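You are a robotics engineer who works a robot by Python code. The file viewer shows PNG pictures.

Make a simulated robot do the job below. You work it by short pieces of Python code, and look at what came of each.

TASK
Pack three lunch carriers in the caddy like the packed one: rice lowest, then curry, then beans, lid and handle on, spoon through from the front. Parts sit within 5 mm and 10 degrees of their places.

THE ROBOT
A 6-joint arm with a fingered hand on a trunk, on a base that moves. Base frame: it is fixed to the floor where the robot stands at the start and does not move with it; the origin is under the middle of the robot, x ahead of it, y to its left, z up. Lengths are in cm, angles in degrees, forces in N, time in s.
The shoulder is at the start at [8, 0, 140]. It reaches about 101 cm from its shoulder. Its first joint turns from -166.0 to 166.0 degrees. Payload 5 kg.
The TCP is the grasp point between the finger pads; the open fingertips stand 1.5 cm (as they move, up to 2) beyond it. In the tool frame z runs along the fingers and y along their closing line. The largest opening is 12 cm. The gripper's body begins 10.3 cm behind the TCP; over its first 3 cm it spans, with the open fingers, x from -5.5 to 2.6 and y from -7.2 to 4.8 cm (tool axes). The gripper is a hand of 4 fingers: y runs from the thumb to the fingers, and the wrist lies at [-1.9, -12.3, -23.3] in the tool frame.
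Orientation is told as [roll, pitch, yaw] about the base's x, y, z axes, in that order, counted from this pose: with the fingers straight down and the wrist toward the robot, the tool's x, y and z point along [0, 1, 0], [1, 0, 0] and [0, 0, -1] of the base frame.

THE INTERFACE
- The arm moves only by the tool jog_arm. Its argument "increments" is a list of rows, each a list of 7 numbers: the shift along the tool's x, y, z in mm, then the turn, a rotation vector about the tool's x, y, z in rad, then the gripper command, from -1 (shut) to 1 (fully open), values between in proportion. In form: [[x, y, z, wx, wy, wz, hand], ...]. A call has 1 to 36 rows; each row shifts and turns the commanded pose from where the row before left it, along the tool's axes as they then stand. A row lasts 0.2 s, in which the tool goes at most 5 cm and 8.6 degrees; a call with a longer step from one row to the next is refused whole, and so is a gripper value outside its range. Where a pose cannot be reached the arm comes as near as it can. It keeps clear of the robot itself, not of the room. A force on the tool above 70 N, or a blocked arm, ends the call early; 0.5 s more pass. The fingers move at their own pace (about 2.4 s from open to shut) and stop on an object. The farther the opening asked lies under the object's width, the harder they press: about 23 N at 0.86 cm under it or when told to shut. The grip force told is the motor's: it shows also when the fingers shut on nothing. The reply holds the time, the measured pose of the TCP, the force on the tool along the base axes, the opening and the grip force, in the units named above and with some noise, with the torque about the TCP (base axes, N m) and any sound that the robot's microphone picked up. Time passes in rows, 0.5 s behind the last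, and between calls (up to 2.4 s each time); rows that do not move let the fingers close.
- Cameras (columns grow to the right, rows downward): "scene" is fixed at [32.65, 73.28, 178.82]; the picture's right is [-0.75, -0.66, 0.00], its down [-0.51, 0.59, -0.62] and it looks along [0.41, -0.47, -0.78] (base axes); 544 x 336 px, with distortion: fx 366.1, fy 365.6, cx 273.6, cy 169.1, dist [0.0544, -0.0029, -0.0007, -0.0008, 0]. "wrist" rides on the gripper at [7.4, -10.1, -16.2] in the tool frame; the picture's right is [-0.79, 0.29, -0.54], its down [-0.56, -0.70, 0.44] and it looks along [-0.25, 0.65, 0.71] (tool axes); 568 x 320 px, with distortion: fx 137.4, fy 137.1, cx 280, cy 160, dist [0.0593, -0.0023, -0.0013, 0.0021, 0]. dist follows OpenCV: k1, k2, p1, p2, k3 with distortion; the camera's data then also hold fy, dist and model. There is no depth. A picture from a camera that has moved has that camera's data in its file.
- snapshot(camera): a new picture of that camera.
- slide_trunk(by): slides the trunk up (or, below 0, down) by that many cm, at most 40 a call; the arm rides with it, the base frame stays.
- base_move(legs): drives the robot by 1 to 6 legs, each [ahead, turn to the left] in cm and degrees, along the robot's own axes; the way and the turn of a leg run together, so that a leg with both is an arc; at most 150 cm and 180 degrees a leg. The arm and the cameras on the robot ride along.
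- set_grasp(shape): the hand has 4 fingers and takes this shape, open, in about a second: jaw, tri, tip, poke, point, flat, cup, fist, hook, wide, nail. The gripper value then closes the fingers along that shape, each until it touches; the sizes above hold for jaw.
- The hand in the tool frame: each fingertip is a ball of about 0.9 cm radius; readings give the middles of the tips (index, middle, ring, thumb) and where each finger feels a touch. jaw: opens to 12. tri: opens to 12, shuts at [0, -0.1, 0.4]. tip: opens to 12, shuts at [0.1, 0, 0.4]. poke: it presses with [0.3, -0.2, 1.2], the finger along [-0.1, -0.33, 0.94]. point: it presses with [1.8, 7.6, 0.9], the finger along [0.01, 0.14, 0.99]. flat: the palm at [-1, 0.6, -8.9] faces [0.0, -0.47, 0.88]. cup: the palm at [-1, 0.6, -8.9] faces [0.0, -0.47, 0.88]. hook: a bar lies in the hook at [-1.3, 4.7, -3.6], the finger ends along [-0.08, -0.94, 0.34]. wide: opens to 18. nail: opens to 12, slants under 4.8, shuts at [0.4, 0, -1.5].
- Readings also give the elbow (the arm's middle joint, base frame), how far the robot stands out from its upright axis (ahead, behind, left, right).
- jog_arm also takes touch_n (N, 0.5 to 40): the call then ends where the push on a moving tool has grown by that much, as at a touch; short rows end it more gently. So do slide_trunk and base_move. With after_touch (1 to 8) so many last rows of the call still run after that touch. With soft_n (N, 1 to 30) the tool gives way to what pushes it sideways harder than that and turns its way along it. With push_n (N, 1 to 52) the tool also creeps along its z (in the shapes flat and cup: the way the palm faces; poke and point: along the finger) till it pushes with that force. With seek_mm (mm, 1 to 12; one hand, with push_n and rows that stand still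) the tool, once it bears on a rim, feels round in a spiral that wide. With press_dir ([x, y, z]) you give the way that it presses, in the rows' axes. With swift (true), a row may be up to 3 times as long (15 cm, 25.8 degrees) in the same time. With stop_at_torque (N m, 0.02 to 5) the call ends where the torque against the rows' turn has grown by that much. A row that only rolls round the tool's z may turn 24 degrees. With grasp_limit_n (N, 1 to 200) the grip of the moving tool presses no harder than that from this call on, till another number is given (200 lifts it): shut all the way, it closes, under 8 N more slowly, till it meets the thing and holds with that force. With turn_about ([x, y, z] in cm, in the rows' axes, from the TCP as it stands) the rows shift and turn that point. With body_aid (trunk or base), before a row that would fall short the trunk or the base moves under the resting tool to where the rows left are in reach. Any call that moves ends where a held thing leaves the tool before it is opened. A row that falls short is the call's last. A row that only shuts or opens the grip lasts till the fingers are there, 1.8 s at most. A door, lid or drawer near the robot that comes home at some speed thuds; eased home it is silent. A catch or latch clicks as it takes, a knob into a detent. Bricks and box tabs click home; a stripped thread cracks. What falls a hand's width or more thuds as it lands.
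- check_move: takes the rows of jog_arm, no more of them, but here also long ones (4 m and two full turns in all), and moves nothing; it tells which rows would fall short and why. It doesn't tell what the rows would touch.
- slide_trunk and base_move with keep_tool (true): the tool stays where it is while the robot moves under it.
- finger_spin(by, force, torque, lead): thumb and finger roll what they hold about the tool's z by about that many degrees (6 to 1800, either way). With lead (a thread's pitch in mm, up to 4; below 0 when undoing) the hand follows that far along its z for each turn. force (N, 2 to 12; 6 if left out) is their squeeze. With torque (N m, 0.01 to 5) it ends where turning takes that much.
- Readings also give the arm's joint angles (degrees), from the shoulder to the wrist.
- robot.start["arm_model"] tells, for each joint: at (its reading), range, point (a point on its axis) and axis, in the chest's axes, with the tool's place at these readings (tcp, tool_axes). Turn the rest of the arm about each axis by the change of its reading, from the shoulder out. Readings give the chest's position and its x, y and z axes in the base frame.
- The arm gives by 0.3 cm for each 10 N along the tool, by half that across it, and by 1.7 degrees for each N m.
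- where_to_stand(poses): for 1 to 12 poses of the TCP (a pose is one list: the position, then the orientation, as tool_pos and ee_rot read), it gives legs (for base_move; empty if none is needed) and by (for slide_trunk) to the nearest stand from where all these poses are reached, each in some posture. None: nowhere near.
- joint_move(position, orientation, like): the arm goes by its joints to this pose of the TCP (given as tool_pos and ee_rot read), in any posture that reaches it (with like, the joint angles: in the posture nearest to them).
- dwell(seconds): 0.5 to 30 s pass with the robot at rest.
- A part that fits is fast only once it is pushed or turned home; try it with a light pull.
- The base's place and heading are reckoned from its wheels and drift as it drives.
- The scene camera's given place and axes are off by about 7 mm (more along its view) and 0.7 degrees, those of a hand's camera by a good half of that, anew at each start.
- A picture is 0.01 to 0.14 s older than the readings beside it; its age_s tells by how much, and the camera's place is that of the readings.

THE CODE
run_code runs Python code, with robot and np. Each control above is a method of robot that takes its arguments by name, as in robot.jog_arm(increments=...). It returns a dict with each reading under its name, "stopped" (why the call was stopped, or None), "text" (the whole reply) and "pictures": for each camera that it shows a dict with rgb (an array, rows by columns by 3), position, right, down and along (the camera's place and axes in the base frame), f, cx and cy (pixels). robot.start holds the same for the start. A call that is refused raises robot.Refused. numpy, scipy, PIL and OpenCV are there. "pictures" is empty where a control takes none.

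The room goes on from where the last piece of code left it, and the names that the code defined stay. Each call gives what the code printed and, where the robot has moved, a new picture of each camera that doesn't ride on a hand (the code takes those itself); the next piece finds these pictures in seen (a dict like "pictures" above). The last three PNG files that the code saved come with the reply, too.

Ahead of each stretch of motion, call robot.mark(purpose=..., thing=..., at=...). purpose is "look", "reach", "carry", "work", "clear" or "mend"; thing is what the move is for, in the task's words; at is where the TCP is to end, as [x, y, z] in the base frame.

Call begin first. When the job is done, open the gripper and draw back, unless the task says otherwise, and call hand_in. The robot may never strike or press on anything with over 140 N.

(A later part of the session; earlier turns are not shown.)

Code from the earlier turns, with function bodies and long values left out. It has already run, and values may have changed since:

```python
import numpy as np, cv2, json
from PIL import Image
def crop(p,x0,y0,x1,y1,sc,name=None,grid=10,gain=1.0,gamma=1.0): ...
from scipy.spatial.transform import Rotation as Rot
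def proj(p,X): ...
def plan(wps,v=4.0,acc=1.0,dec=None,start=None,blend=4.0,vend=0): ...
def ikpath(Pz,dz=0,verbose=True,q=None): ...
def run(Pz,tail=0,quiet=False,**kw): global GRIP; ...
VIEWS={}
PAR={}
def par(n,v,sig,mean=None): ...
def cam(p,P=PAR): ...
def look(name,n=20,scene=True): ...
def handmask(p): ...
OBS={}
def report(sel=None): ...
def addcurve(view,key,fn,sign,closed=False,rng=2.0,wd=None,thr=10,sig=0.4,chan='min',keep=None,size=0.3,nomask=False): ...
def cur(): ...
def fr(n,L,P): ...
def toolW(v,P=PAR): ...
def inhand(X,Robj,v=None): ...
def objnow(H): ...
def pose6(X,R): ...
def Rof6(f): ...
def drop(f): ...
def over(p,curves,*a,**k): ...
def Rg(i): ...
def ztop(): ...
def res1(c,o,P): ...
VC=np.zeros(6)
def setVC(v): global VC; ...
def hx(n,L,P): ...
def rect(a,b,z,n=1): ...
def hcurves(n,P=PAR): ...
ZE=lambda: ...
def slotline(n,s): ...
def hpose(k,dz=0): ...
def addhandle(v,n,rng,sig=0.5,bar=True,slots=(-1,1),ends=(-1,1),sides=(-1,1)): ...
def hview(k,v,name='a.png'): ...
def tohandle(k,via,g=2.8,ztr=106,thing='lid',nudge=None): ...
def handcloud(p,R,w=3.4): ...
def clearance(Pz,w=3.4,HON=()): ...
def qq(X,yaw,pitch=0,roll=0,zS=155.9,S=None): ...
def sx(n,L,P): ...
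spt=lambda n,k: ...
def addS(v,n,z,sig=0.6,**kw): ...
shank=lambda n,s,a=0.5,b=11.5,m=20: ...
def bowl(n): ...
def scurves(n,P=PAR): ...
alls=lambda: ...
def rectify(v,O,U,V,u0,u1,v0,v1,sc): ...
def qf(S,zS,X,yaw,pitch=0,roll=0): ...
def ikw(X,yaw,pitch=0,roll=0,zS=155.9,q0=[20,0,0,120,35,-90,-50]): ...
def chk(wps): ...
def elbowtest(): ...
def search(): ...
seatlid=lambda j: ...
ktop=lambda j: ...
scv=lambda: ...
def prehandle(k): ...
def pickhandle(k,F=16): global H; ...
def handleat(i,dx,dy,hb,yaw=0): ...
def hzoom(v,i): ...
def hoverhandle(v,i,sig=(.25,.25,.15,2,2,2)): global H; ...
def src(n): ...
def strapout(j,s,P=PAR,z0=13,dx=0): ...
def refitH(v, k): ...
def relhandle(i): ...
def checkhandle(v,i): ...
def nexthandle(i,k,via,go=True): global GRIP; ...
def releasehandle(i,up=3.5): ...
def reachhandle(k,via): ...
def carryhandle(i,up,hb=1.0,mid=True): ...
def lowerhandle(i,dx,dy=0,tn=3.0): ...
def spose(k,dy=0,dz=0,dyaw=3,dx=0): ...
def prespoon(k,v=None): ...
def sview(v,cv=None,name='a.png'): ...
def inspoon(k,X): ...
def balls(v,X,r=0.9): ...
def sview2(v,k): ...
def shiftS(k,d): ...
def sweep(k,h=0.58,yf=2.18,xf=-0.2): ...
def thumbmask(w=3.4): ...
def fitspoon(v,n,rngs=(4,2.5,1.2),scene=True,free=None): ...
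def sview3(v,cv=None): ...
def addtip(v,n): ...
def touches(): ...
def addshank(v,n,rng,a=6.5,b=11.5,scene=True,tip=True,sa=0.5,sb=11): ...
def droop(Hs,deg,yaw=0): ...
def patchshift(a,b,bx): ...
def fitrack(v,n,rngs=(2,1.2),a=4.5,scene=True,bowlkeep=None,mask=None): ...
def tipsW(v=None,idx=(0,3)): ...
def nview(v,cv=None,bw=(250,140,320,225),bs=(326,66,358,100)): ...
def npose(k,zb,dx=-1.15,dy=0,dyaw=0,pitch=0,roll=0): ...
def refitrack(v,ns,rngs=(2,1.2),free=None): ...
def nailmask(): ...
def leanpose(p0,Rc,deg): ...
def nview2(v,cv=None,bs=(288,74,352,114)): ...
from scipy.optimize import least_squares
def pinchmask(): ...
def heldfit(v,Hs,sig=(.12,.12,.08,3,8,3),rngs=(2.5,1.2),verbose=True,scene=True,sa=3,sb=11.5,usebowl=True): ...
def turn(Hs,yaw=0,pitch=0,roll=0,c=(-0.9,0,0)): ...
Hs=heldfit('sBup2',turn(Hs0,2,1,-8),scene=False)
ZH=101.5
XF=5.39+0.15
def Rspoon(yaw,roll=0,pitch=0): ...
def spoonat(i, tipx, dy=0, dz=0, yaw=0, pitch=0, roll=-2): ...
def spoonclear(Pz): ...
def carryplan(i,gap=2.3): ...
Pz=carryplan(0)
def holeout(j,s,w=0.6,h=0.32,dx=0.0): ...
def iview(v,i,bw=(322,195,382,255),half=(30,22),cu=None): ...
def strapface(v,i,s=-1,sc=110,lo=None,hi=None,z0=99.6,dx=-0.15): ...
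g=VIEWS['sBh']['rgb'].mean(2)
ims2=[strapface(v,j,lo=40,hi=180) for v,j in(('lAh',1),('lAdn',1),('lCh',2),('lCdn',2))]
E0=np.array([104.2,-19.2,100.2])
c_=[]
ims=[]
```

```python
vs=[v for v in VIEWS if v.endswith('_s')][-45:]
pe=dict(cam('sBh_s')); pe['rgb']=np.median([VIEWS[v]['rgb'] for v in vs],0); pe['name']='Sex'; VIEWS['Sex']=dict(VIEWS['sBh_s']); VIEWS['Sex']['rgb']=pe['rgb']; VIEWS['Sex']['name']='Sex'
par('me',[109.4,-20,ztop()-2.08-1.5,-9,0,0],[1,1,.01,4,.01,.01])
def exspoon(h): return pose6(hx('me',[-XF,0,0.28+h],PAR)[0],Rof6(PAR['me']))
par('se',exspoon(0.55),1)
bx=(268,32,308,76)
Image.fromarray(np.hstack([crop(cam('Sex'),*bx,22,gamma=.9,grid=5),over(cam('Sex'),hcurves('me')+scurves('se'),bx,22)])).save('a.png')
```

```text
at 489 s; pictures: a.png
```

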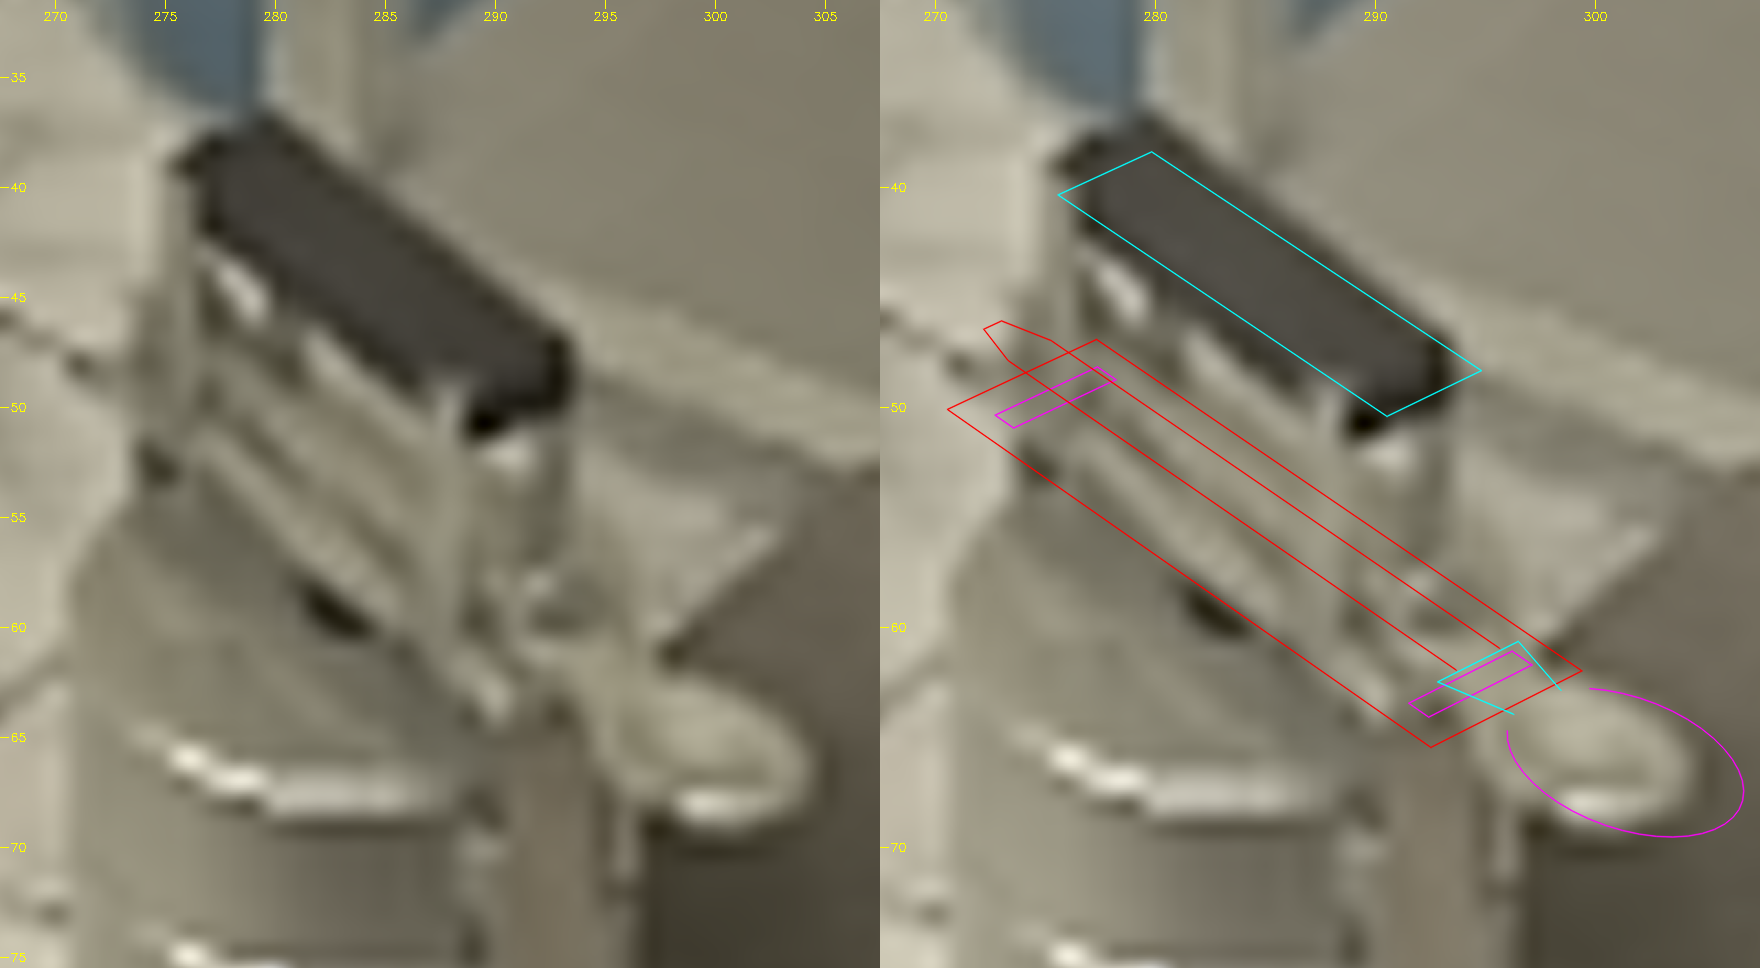

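```python
c=cam('Sex'); d=PAR['hd']
def exmodel(x):
    PAR['me'][[0,1,3]]=x[:3]; PAR['se'][:]=pose6(hx('me',[-XF+x[3],0,0.28+x[4]],PAR)[0],Rof6(PAR['me']))
def dline(uv,X):
    U=proj(c,X); a,b=U[:-1],U[1:]; out=[]
    for q in np.array(uv,float):
        t=np.clip(((q-a)*(b-a)).sum(1)/((b-a)**2).sum(1),0,1); D=q-(a+t[:,None]*(b-a)); k=np.argmin((D**2).sum(1)); n=(b-a)[k]; out.append((D[k,0]*n[1]-D[k,1]*n[0])/np.linalg.norm(n))
    return np.array(out)
def res(x):
    exmodel(x); bar=proj(c,hx('me',[[4.1,1.1,5.07],[4.1,-1.1,5.07],[-4.1,-1.1,5.07],[-4.1,1.1,5.07]],PAR))-[[275.2,39.0],[279.7,36.6],[293.3,46.8],[288.8,49.3]]
    pl=dline([(277.3,52.5),(283,57.5),(290,63.4)],hx('me',[[7,1.68,.2],[-7,1.68,.2]],PAR))
    t=np.linspace(0,2*np.pi,60); s=PAR['sd']; bw=dline([(294.5,65.5),(297,68.1),(300.5,69),(304.3,66.3),(302.5,63.6),(299.5,62.4)],sx('se',np.c_[s[8]+s[9]*np.cos(t),s[10]*np.sin(t),0*t-.1],PAR))
    sh=dline([(278,49.9),(282,53.2),(285.5,56.2)],sx('se',[[0,.48,-.3],[12,.48,-.3]],PAR))
    return np.r_[bar.ravel()/.5,pl/.3,bw/.3,sh/.6]
s_=least_squares(res,[109.4,-20,-14,0,0.55]); print(s_.x.round(2),np.sqrt(np.diag(np.linalg.inv(s_.jac.T@s_.jac))).round(2),s_.fun.round(1))
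Image.fromarray(np.hstack([crop(cam('Sex'),*bx,22,gamma=.9,grid=5),over(cam('Sex'),hcurves('me')+scurves('se'),bx,22)])).save('a.png')
```

```text
[110.35 -20.78 -13.48  -0.1    0.39] [0.12 0.08 0.7  0.22 0.13] [ 0.6 -1.5  1.3 -0.4  0.8 -0.2 -0.1 -1.2  1.6  0.7  0.2  0.2 -0.7 -0.2  0.3 -0.7 -0.1 -0.3 -0.2 -0. ]
at 489 s; pictures: a.png
```

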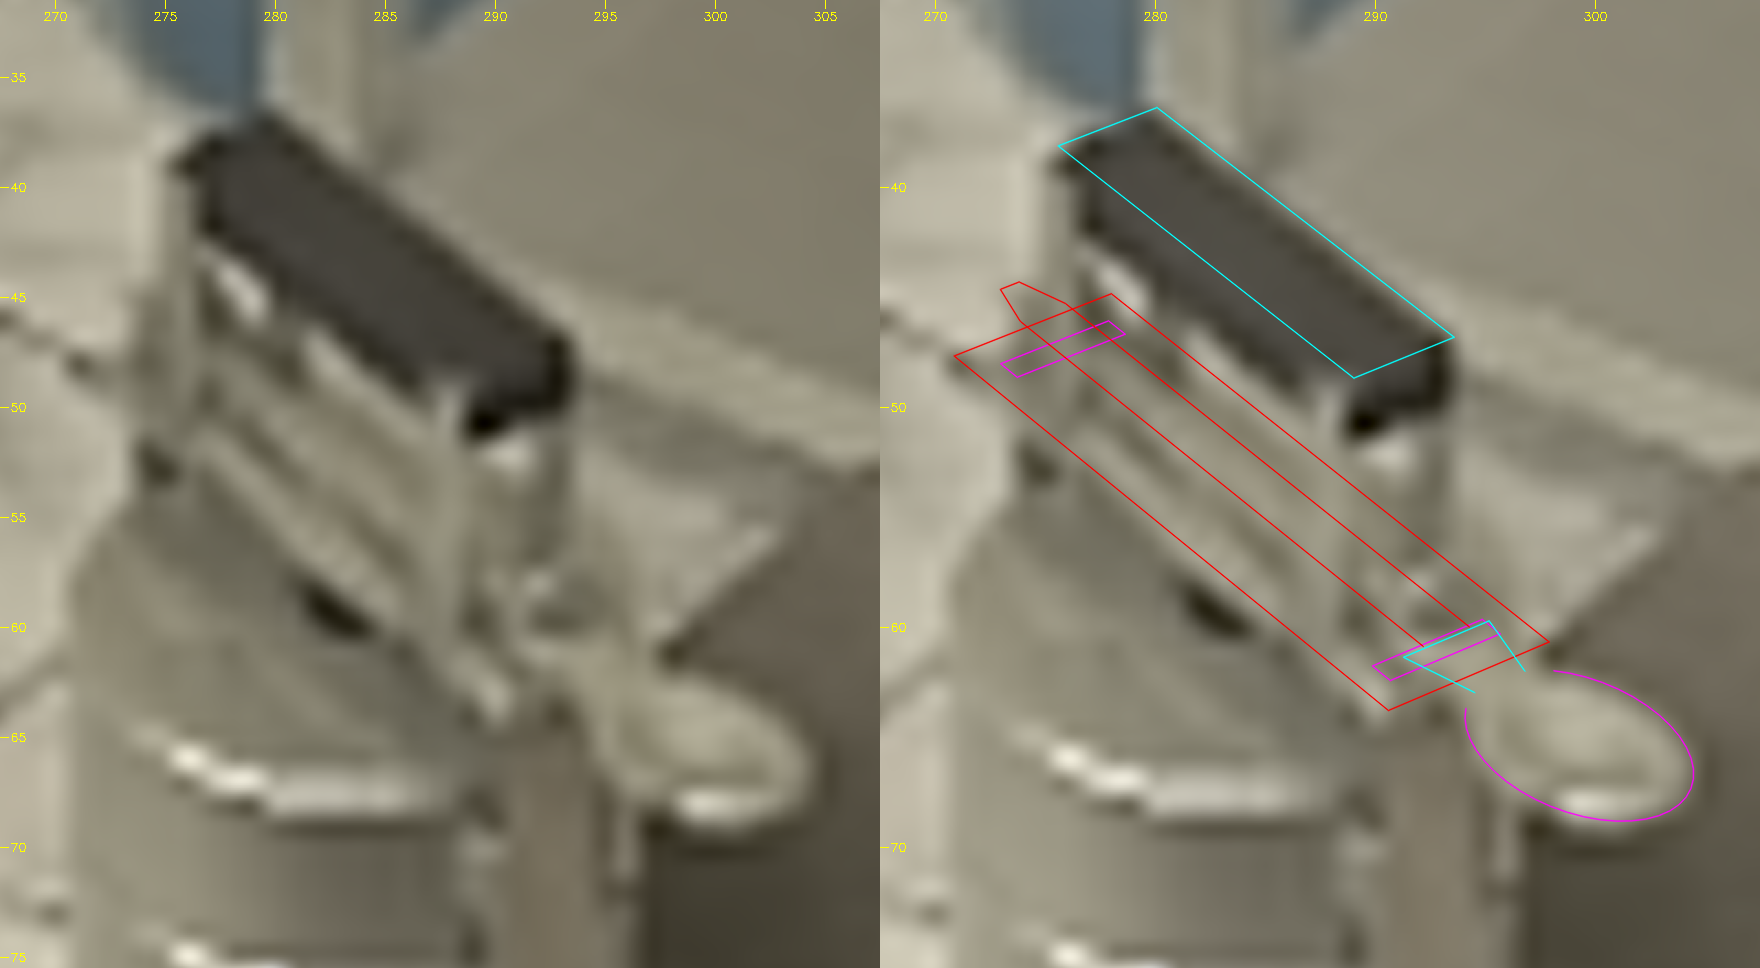

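```python
ZH=101.33
def mline(i,a,b,n=14): return lambda P: hx('m%d'%i,np.linspace(a,b,n),P)
def gline(i,a,b,n=8): return lambda P: fr('g%d'%i,np.linspace(a,b,n)-[0,0,P['zs'][0]],P)
def sline(a,b,n=20): return lambda P: sx('hs',np.linspace(a,b,n),P)
def showobs(v,bx,sc,cv=(),gamma=.8):
    c=cam(v); im=over(c,list(cv),bx,sc).copy()
    for k,o in OBS.items():
        if k[0]==v and o[0]=='c':
            for u in o[2]: cv2.circle(im,(int((u[0]-bx[0]+.5)*sc),int((u[1]-bx[1]+.5)*sc)),2,(0,255,0),-1)
    return im
def icurves(i): return scurves('hs')+[(strapout(i,s,z0=12,dx=-0.15),3) for s in(-1,1)]+[(holeout(i,s),1) for s in(-1,1)]+hcurves('m%d'%i)[:2]+[seatlid(j)(PAR) for j in range(3)]
v='sBh'; bx=(315,205,405,290)
Image.fromarray(np.hstack([crop(cam(v),*bx,10,gamma=.8),over(cam(v),icurves(0),bx,10)])).save('a.png')
bx=(288,132,392,200); Image.fromarray(np.vstack([crop(cam(v+'_s'),*bx,12,gamma=.8),over(cam(v+'_s'),icurves(0),bx,12)])).save('b.png')
```

```text
at 489 s; pictures: a.png, b.png
```

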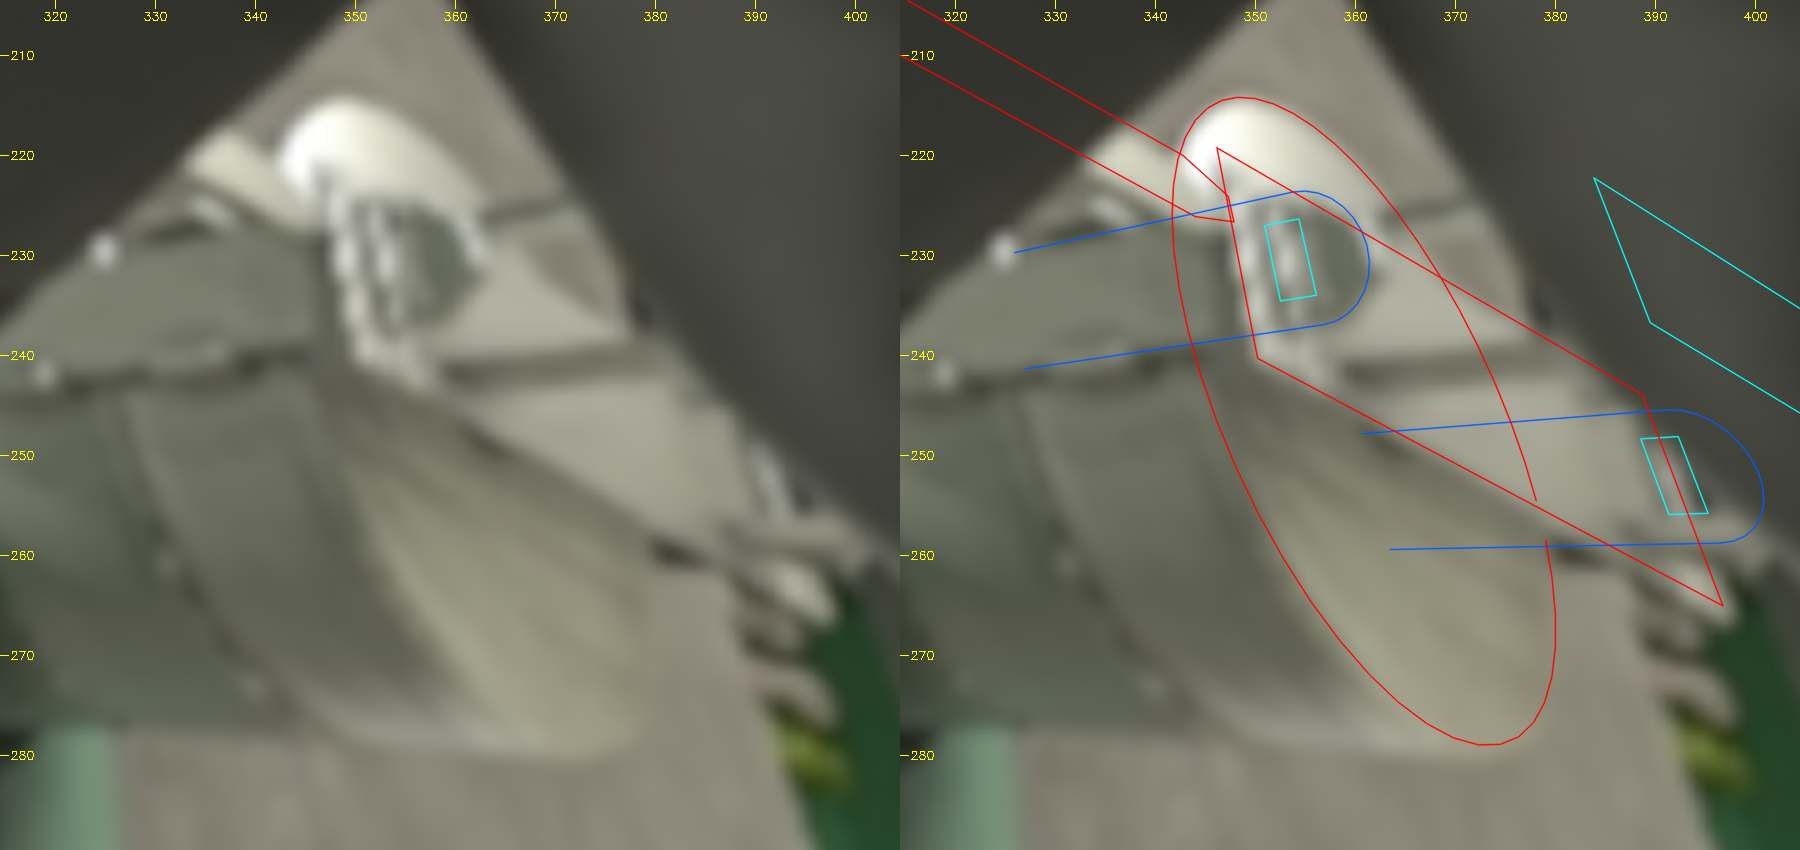

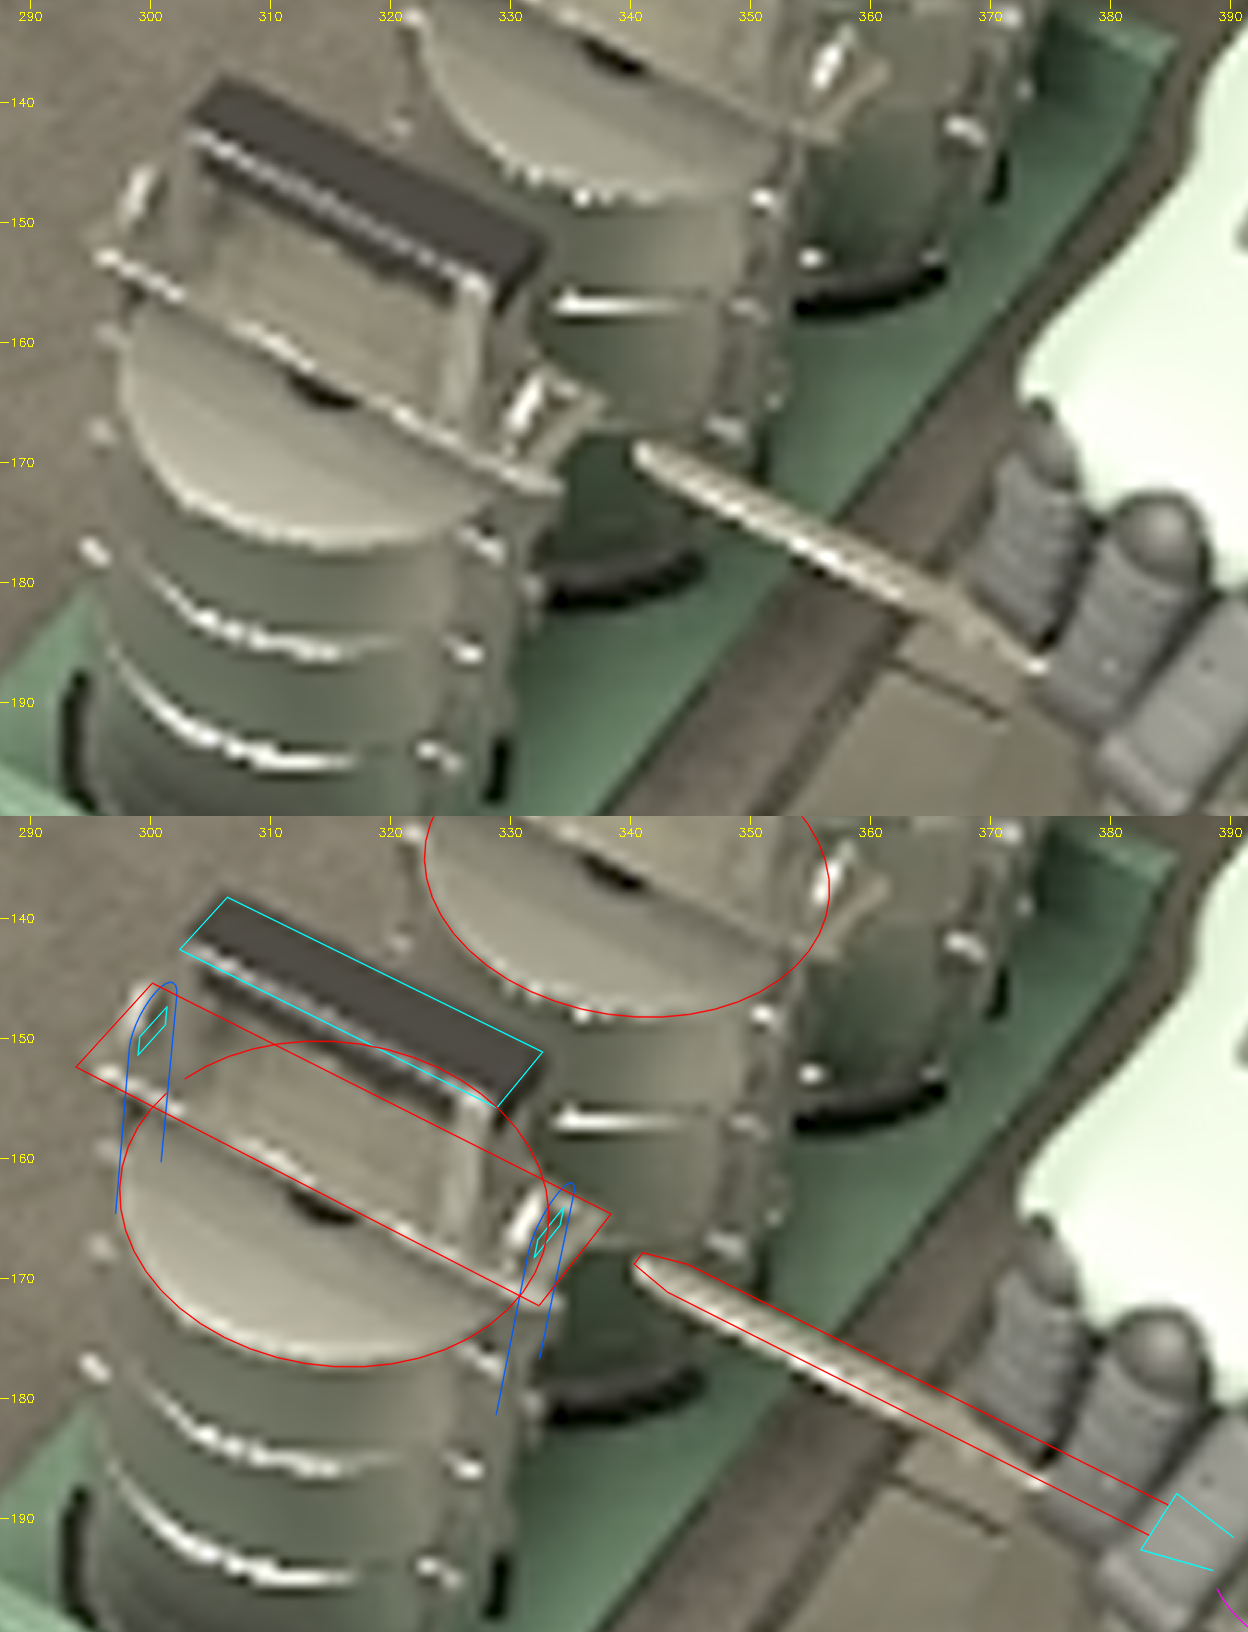

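```python
C0s=np.array([-0.9,0,-0.13])
def relspoon(i):
    X=sx('hs',[[PAR['sd'][0],0,-0.13],[0,0,-0.13]],PAR); L=(X-np.r_[PAR['g%d'%i][:2],0])@Rg(i)
    zp=lambda x:hx('m%d'%i,[x,0,0.28],PAR)[0,2]
    at=lambda x:L[0]+(L[1]-L[0])*(x-L[0,0])/(L[1,0]-L[0,0]); n,f=at(-5.39),at(5.39)
    print('tip',L[0].round(2),'| near y %.2f over plate %.2f | far y %.2f over plate %.2f | yaw %.2f roll %.1f pitch %.2f'%(n[1],n[2]-zp(-5.39),f[1],f[2]-zp(5.39),PAR['hs'][3]-PAR['g%d'%i][2],PAR['hs'][4],PAR['hs'][5]),'plate z %.2f %.2f'%(zp(-5.39),zp(5.39)))
    return L
def hullkeep(v,X,margin=1.5):
    hull=cv2.convexHull(proj(cam(v),X).astype(np.float32)); return lambda X_,U: np.array([cv2.pointPolygonTest(hull,(float(u[0]),float(u[1])),True)<-margin for u in U])
def jointfit(v,i,rngs=(1.8,1.1),first=False,front=True,tipw=True,tips=True,sa=3,sb=11.3,wa=9.5,wb=11.6,prs=(-2.5,3),verbose=True,sigo=(1,2,1)):
    global Hs
    vs=v+'_s'; m='m%d'%i; g='g%d'%i; VIEWS[v]['mask']=pinchmask(); PAR['v_'+v][:]=VC; V0=VC.copy()
    drop(lambda k:k[0] in(v,vs)); t,R=toolW(v); par('hs',pose6(t+R@Hs[0],R@Hs[1]),1); N0=Hs[0]+Hs[1]@C0s; Hr=Hs[1]
    free=['v_'+v,'hs']+([m,g] if first else []); P0={f:PAR[f].copy() for f in free}
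    for rng in rngs:
        nosp=hullkeep(v,sx('hs',[[0,.5,0],[0,-.5,0],[12.7,.5,0],[12.7,-.5,0]],PAR),2.0)
        if front:
            addcurve(v,'pf',mline(i,[-6.26,-1.3,.25],[-6.26,1.0,.25],10),1,rng=rng,thr=8,sig=0.35,size=0.15,keep=nosp)
            addcurve(v,'gr',gline(i,[-5.24,-1.02,101.15],[-5.24,-1.02,101.6],4),0,rng=rng,thr=10,sig=0.5)
            addcurve(v,'gl',gline(i,[-5.54,1.02,101.1],[-5.54,1.02,101.65],4),0,rng=rng,thr=10,sig=0.4,keep=nosp)
        addcurve(v,'pr',mline(i,[prs[0],-1.68,.28],[prs[1],-1.68,.28]),0,rng=rng,thr=10,sig=0.4)
        noh=hullkeep(v,hx(m,np.vstack([rect(6.3,1.7,0),rect(4.2,1.7,5),rect(5.5,1.2,-3)]),PAR),1.5)
        for j in range(3): addcurve(v,'lid%d'%j,seatlid(j),0,True,rng=rng,chan='r',thr=12,sig=0.8,keep=(lambda X,U:noh(X,U)&nosp(X,U)&(X[:,1]<PAR['t%d'%j][1])))
        addcurve(v,'sr',shank('hs',-1,wa,wb,8),0,rng=rng,thr=10,sig=0.35); addcurve(v,'sl',shank('hs',1,wa,wb,8),0,rng=rng,thr=10,sig=0.5)
        if tipw: addcurve(v,'st',sline([12.64,-.12,0],[12.64,.12,0],4),0,rng=rng,thr=8,sig=0.5)
        addcurve(v,'sb',bowl('hs'),0,rng=rng,thr=25,sig=0.9)
        addcurve(vs,'pl',mline(i,[-6,1.65,.25],[6,1.65,.25],30),1,rng=rng,thr=6,sig=0.5,size=0.2)
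        addcurve(vs,'pf',mline(i,[-6.29,-1.4,.2],[-6.29,1.2,.2],8),0,rng=rng,thr=10,sig=0.5) if front else None
        addcurve(vs,'sl',sline([sa,.45,-.03],[sb,.45,-.03],26),1,rng=rng,thr=6,sig=0.5,size=0.2)
        if tips: addcurve(vs,'st',sline([12.64,-.15,-.1],[12.64,.15,-.1],4),0,rng=rng,thr=10,sig=0.6)
        keys=[k for k in OBS if k[0] in(v,vs)]; sz=np.cumsum([0]+[len(PAR[f]) for f in free])
        def res(x):
            for f,a,b in zip(free,sz[:-1],sz[1:]): PAR[f][:]=x[a:b]
            cams={v:cam(v),vs:cam(vs)}; Hn=inhand(PAR['hs'][:3],Rof6(PAR['hs']),v)
            r=[res1(cams[k[0]],OBS[k],PAR) for k in keys]+[(PAR['v_'+v]-V0)/[.12,.12,.12,.12,.12,.12],(Hn[0]+Hn[1]@C0s-N0)/[.05,.05,.04],np.degrees(Rot.from_matrix(Hr.T@Hn[1]).as_rotvec())/[sigo[1],sigo[0],sigo[2]]]
            if first: r+=[(PAR[m]-P0[m])/[.12,.12,.06,.8,1.5,.7],(PAR[g]-P0[g])/[.1,.1,.4],(PAR[m][[0,1,3]]-PAR[g])/[.07,.1,.8]]
            return np.concatenate(r)
        s_=least_squares(res,np.concatenate([PAR[f] for f in free]),loss='soft_l1'); res(s_.x)
    if verbose: report(lambda k:k[0] in(v,vs))
    setVC(v); Hs=inhand(PAR['hs'][:3],Rof6(PAR['hs']),v)
    print('VC',VC,m,PAR[m],g,PAR[g],'tip in tool',Hs[0]+Hs[1]@[12.64,0,0],'neck',Hs[0]+Hs[1]@C0s); relspoon(i)
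    bx=(320,205,405,275); Image.fromarray(np.hstack([crop(cam(v),*bx,11,gamma=.8),showobs(v,bx,11,icurves(i))])).save('a.png')
    u=np.round(proj(cam(vs),np.r_[PAR[g][:2],101]+Rg(i)@[-4,0,0])[0]).astype(int); bx=(u[0]-38,u[1]-26,u[0]+42,u[1]+26)
    Image.fromarray(np.hstack([crop(cam(vs),*bx,12,gamma=.8),showobs(vs,bx,12,icurves(i))])).save('b.png')
    drop(lambda k:k[0] in(v,vs))
KEEP=(Hs,VC.copy(),PAR['m0'].copy(),PAR['g0'].copy())
relspoon(0); jointfit('sBh',0,first=True,tipw=False)
```

```text
tip [ -7.73  -0.08 101.72] | near y -0.07 over plate 0.84 | far y -0.05 over plate 0.85 | yaw 0.15 roll -1.8 pitch -0.07 plate z 100.88 100.88
('sBh', 'pf') 4 med 0.10 rms 0.16 
('sBh', 'gr') 4 med 0.29 rms 0.29 
('sBh', 'gl') 4 med 0.47 rms 0.56 
('sBh', 'pr') 13 med 0.14 rms 0.21 
('sBh', 'lid0') 8 med 0.21 rms 0.37 
('sBh', 'sr') 7 med 0.13 rms 0.13 
('sBh', 'sl') 3 med 0.02 rms 0.07 
('sBh', 'sb') 27 med 0.38 rms 0.48 
('sBh_s', 'pl') 27 med 0.09 rms 0.15 
('sBh_s', 'pf') 7 med 0.13 rms 0.30 
('sBh_s', 'sl') 23 med 0.12 rms 0.34 
('sBh_s', 'st') 4 med 0.03 rms 0.04 
VC [-0.16 -0.09  0.03  0.01  0.02  0.24] m0 [ 69.27  13.83 100.69   4.69   0.42   0.46] g0 [69.24 13.96  5.45] tip in tool [-13.64   0.79  -0.54] neck [-0.13 -0.22 -0.72]
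tip [ -7.71  -0.31 101.64] | near y -0.31 over plate 0.62 | far y -0.28 over plate 0.65 | yaw 0.15 roll -4.5 pitch 0.29 plate z 101.01 100.92
at 489 s; pictures: a.png, b.png
```

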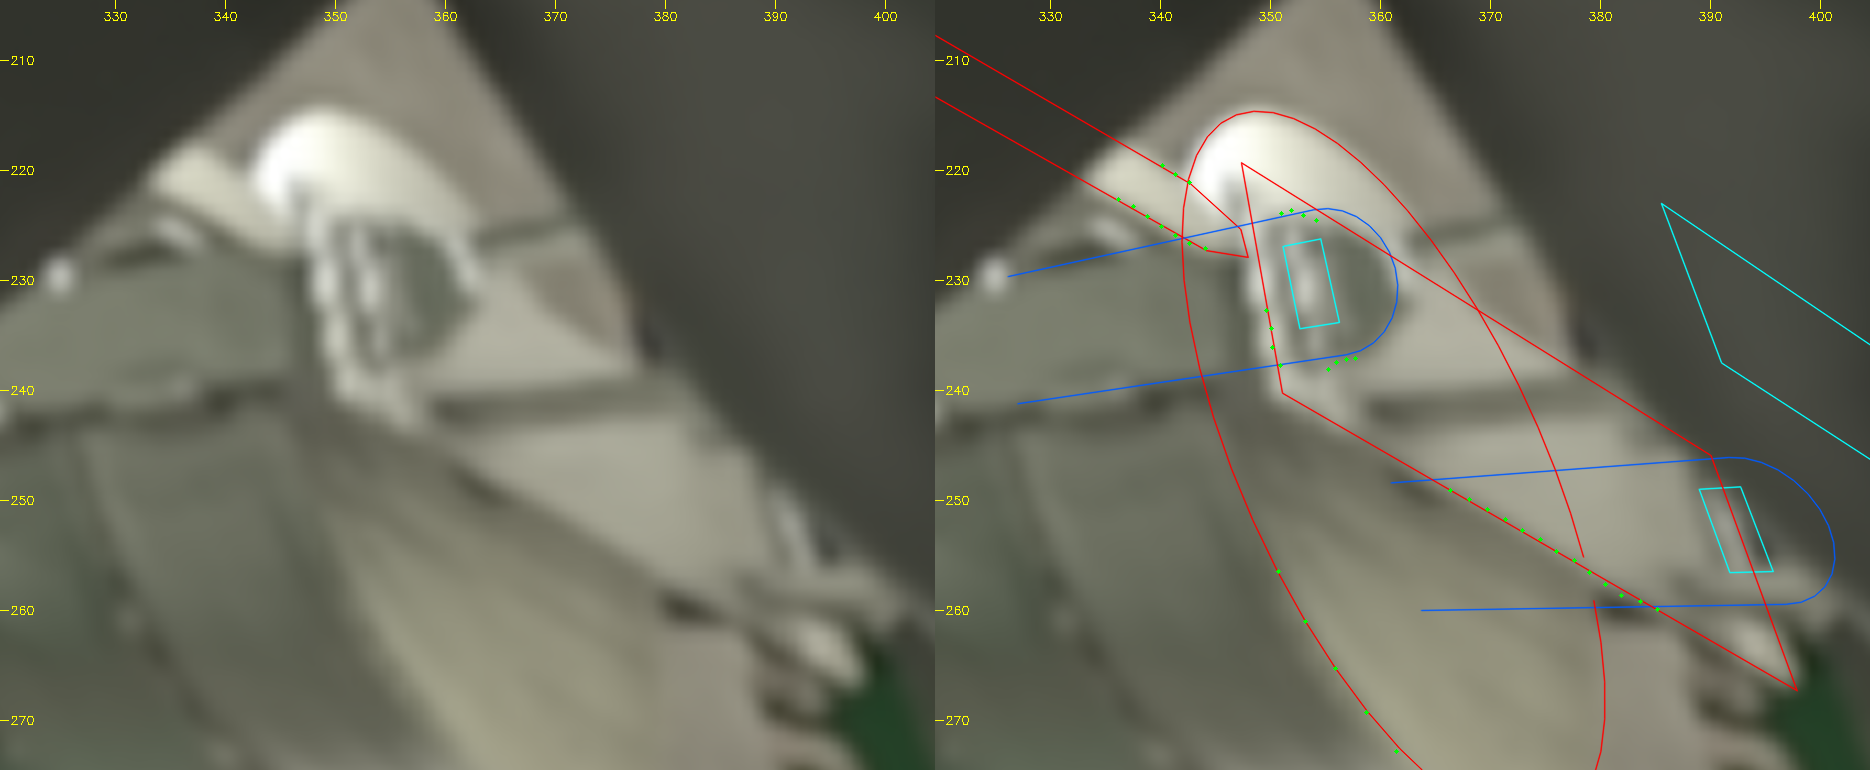

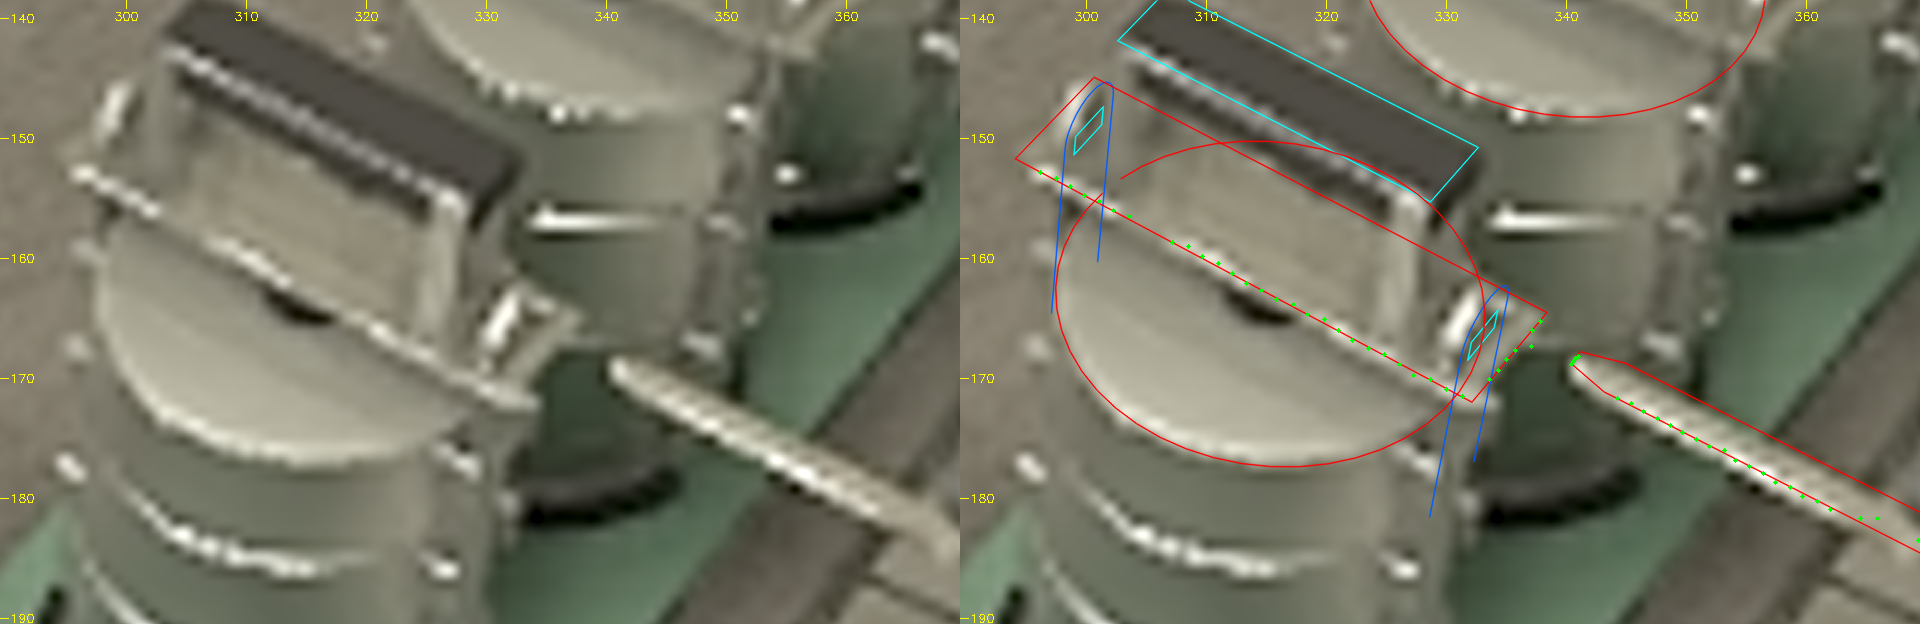

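```python
ZH=101.41
def advance(i,tipx,dy=0,dz=0,yaw=0,pitch=0,roll=-3,lead=0.5,v=0.8,acc=0.35,tn=1.5):
    p0,Rc=cur(); x0=relx(i); p1,R1=spoonat(i,x0+min(lead,abs(tipx-x0))*np.sign(tipx-x0),dy,dz,yaw,pitch,roll); p2,R2=spoonat(i,tipx,dy,dz,yaw,pitch,roll)
    Pz=plan([(p1,R1,None,0.3),(p2,R2,None)],v=v,acc=acc,dec=acc*0.7); ikpath(Pz,verbose=False); print('rows',len(Pz)-1,'d',p2-p0,np.degrees(Rot.from_matrix(R2@Rc.T).as_rotvec()))
    r=run(Pz,tail=1,touch_n=tn); touches(); return r
def relx(i):
    X,R=objnow(Hs); return ((X+R@[12.64,0,-0.13]-np.r_[PAR['g%d'%i][:2],0])@Rg(i))[0]
advance(0,-XF-0.45,dy=-0.04,lead=1.0)
look('sBh2',n=30); jointfit('sBh2',0,tipw=False,tips=False,front=True)
Image.fromarray(crop(cam('sBh2'),336,213,370,247,28,gamma=1.1,grid=2)).save('c.png')
```

```text
rows 5 d [ 1.69  0.48 -0.29] [ 1.55 -0.16 -0.15]
t 490.7 pos [ 51.26  11.17 100.63] rot [-0.79 -7.82 90.39] F [-0.1, -1.0, -0.6] M [0.0, 0.0, 0.01] w 0.64 4.5 q [-33.6, 28.4, 0.0, 89.4, 11.3, -74.2, -15.2] chest [31.9, -61.95, 143.64]  
    {'touch': [[0.14, 0.45, -0.73], None, None, [0.15, -0.99, -0.76]]}
0 [ 0.49  1.12 -1.4 ] [0.14, 0.45, -0.73] r 1.01 contact over centre by -0.67 dx -0.35
1 [-1.08 -0.25 -6.74] no touch
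3 [ 0.26 -1.69 -1.57] [0.15, -0.99, -0.76] r 1.08 contact over centre by -0.81 dx -0.11
('sBh2', 'pf') 4 med 0.10 rms 0.16 
('sBh2', 'gr') 4 med 0.48 rms 0.49 
('sBh2', 'pr') 13 med 0.20 rms 0.38 
('sBh2', 'lid0') 8 med 0.28 rms 0.40 
('sBh2', 'sr') 6 med 0.06 rms 0.08 
('sBh2', 'sb') 25 med 0.26 rms 0.31 
('sBh2_s', 'pl') 26 med 0.10 rms 0.16 
('sBh2_s', 'pf') 5 med 0.20 rms 0.20 
('sBh2_s', 'sl') 26 med 0.15 rms 0.26 
VC [-0.07 -0.1   0.04  0.03 -0.    0.31] m0 [ 69.27  13.83 100.69   4.69   0.42   0.46] g0 [69.24 13.96  5.45] tip in tool [-13.66   0.75  -0.52] neck [-0.16 -0.24 -0.71]
tip [ -5.83  -0.12 101.35] | near y -0.12 over plate 0.34 | far y -0.17 over plate 0.43 | yaw -0.25 roll -3.8 pitch -0.02 plate z 101.01 100.92
at 491 s; pictures: scene, a.png, b.png, c.png
```

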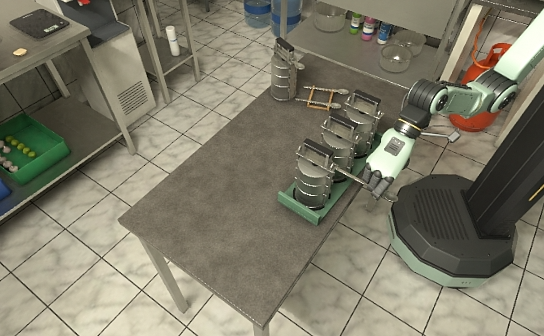

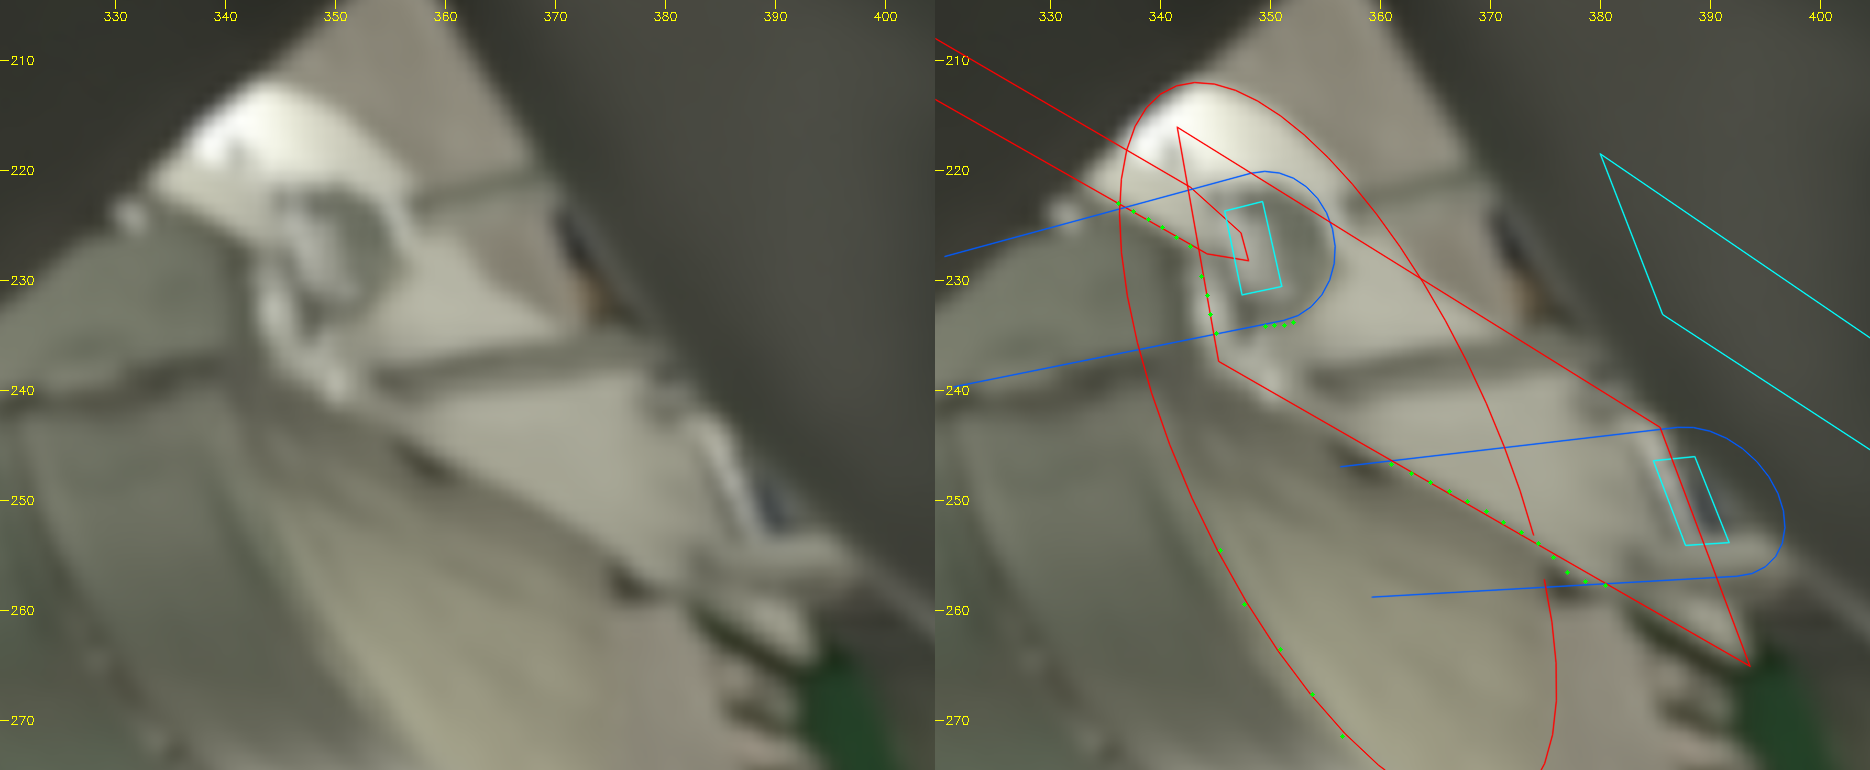

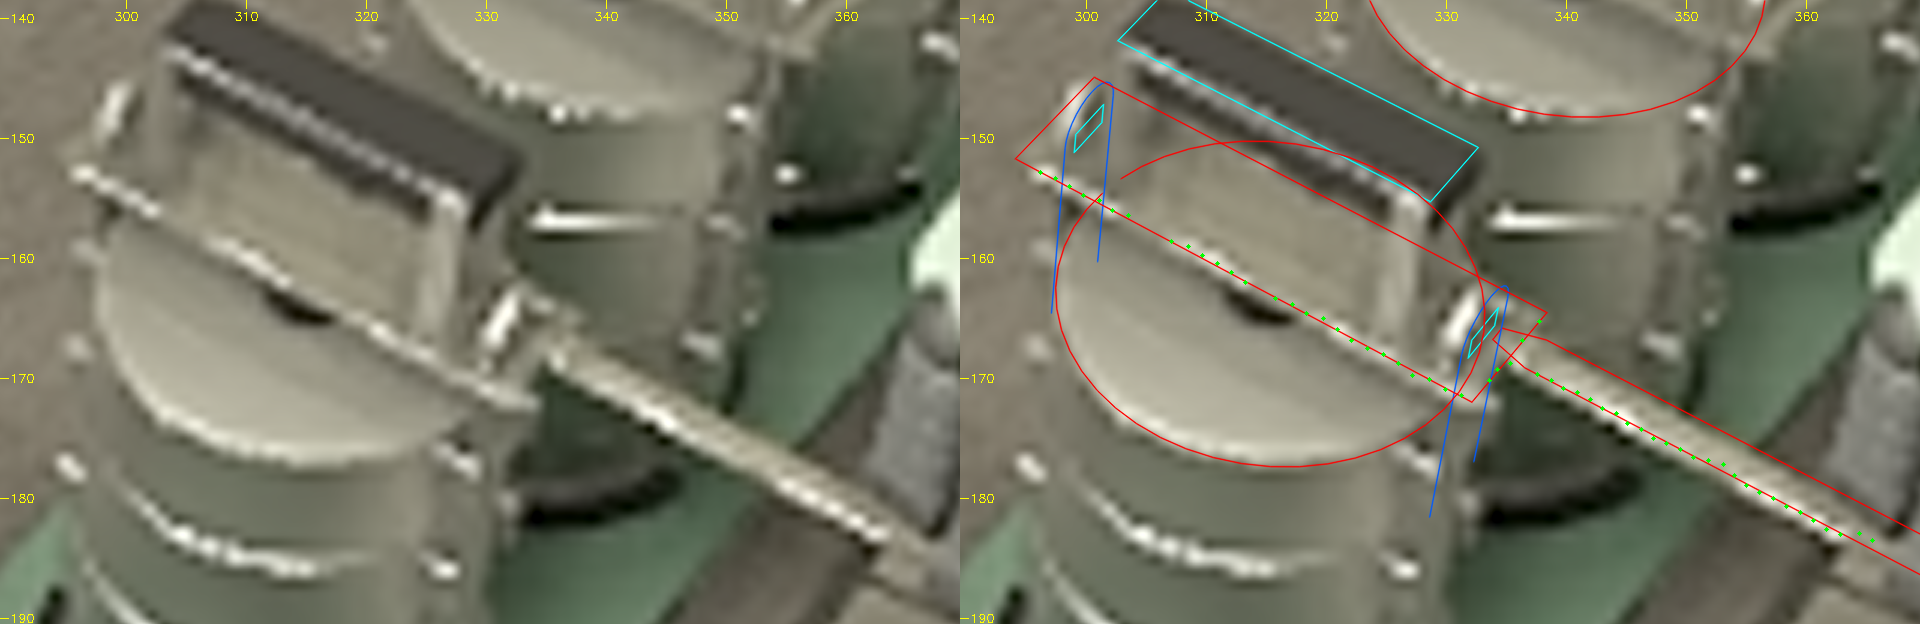

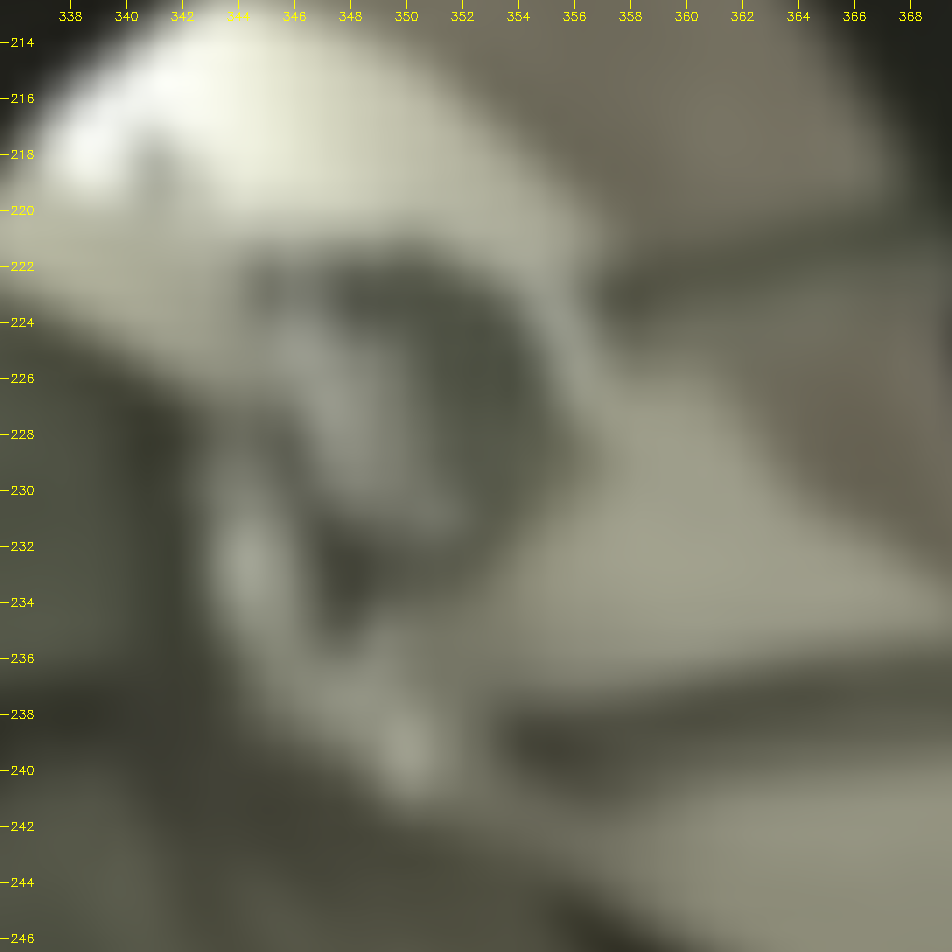

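```python
advance(0,-3.2,dy=-0.09,dz=0.04,yaw=0.3,roll=-3.5,lead=0.2,v=0.45,acc=0.12)
look('sBi1',n=30); jointfit('sBi1',0,tipw=False,tips=False,front=False,sa=3,sb=9.5,prs=(-1,4),wa=9.5,wb=11.6)
Image.fromarray(crop(cam('sBi1'),326,208,366,242,26,gamma=1.1,grid=2)).save('c.png')
```

```text
rows 11 d [2.63 0.13 0.11] [0.28 0.05 0.55]
t 493.3 pos [ 53.9   11.3  100.84] rot [-0.8  -7.97 90.9 ] F [0.1, 0.1, 0.1] M [0.02, -0.01, 0.02] w 0.64 5.5 q [-31.0, 29.6, 0.0, 87.5, 13.6, -74.1, -18.2] chest [31.89, -61.96, 143.64]  
    {'touch': [[0.07, 0.49, -0.7], None, None, [0.1, -0.93, -0.63]]}
0 [ 0.49  1.12 -1.4 ] [0.07, 0.49, -0.7] r 1.03 contact over centre by -0.70 dx -0.42
1 [-1.08 -0.25 -6.74] no touch
3 [ 0.26 -1.69 -1.57] [0.1, -0.93, -0.63] r 1.22 contact over centre by -0.94 dx -0.16
('sBi1', 'pr') 13 med 0.34 rms 0.43 
('sBi1', 'lid0') 9 med 0.34 rms 0.59 
('sBi1', 'sr') 6 med 0.46 rms 0.50 
('sBi1', 'sb') 28 med 0.34 rms 0.48 
('sBi1_s', 'pl') 27 med 0.10 rms 0.16 
('sBi1_s', 'sl') 26 med 0.10 rms 0.17 
VC [-0.13 -0.13 -0.02  0.04  0.02  0.36] m0 [ 69.27  13.83 100.69   4.69   0.42   0.46] g0 [69.24 13.96  5.45] tip in tool [-13.68   0.78  -0.59] neck [-0.17 -0.24 -0.72]
tip [ -3.24  -0.1  101.57] | near y -0.11 over plate 0.55 | far y -0.04 over plate 0.69 | yaw 0.39 roll -4.0 pitch -0.29 plate z 101.01 100.92
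at 493 s; pictures: scene, a.png, b.png, c.png
```

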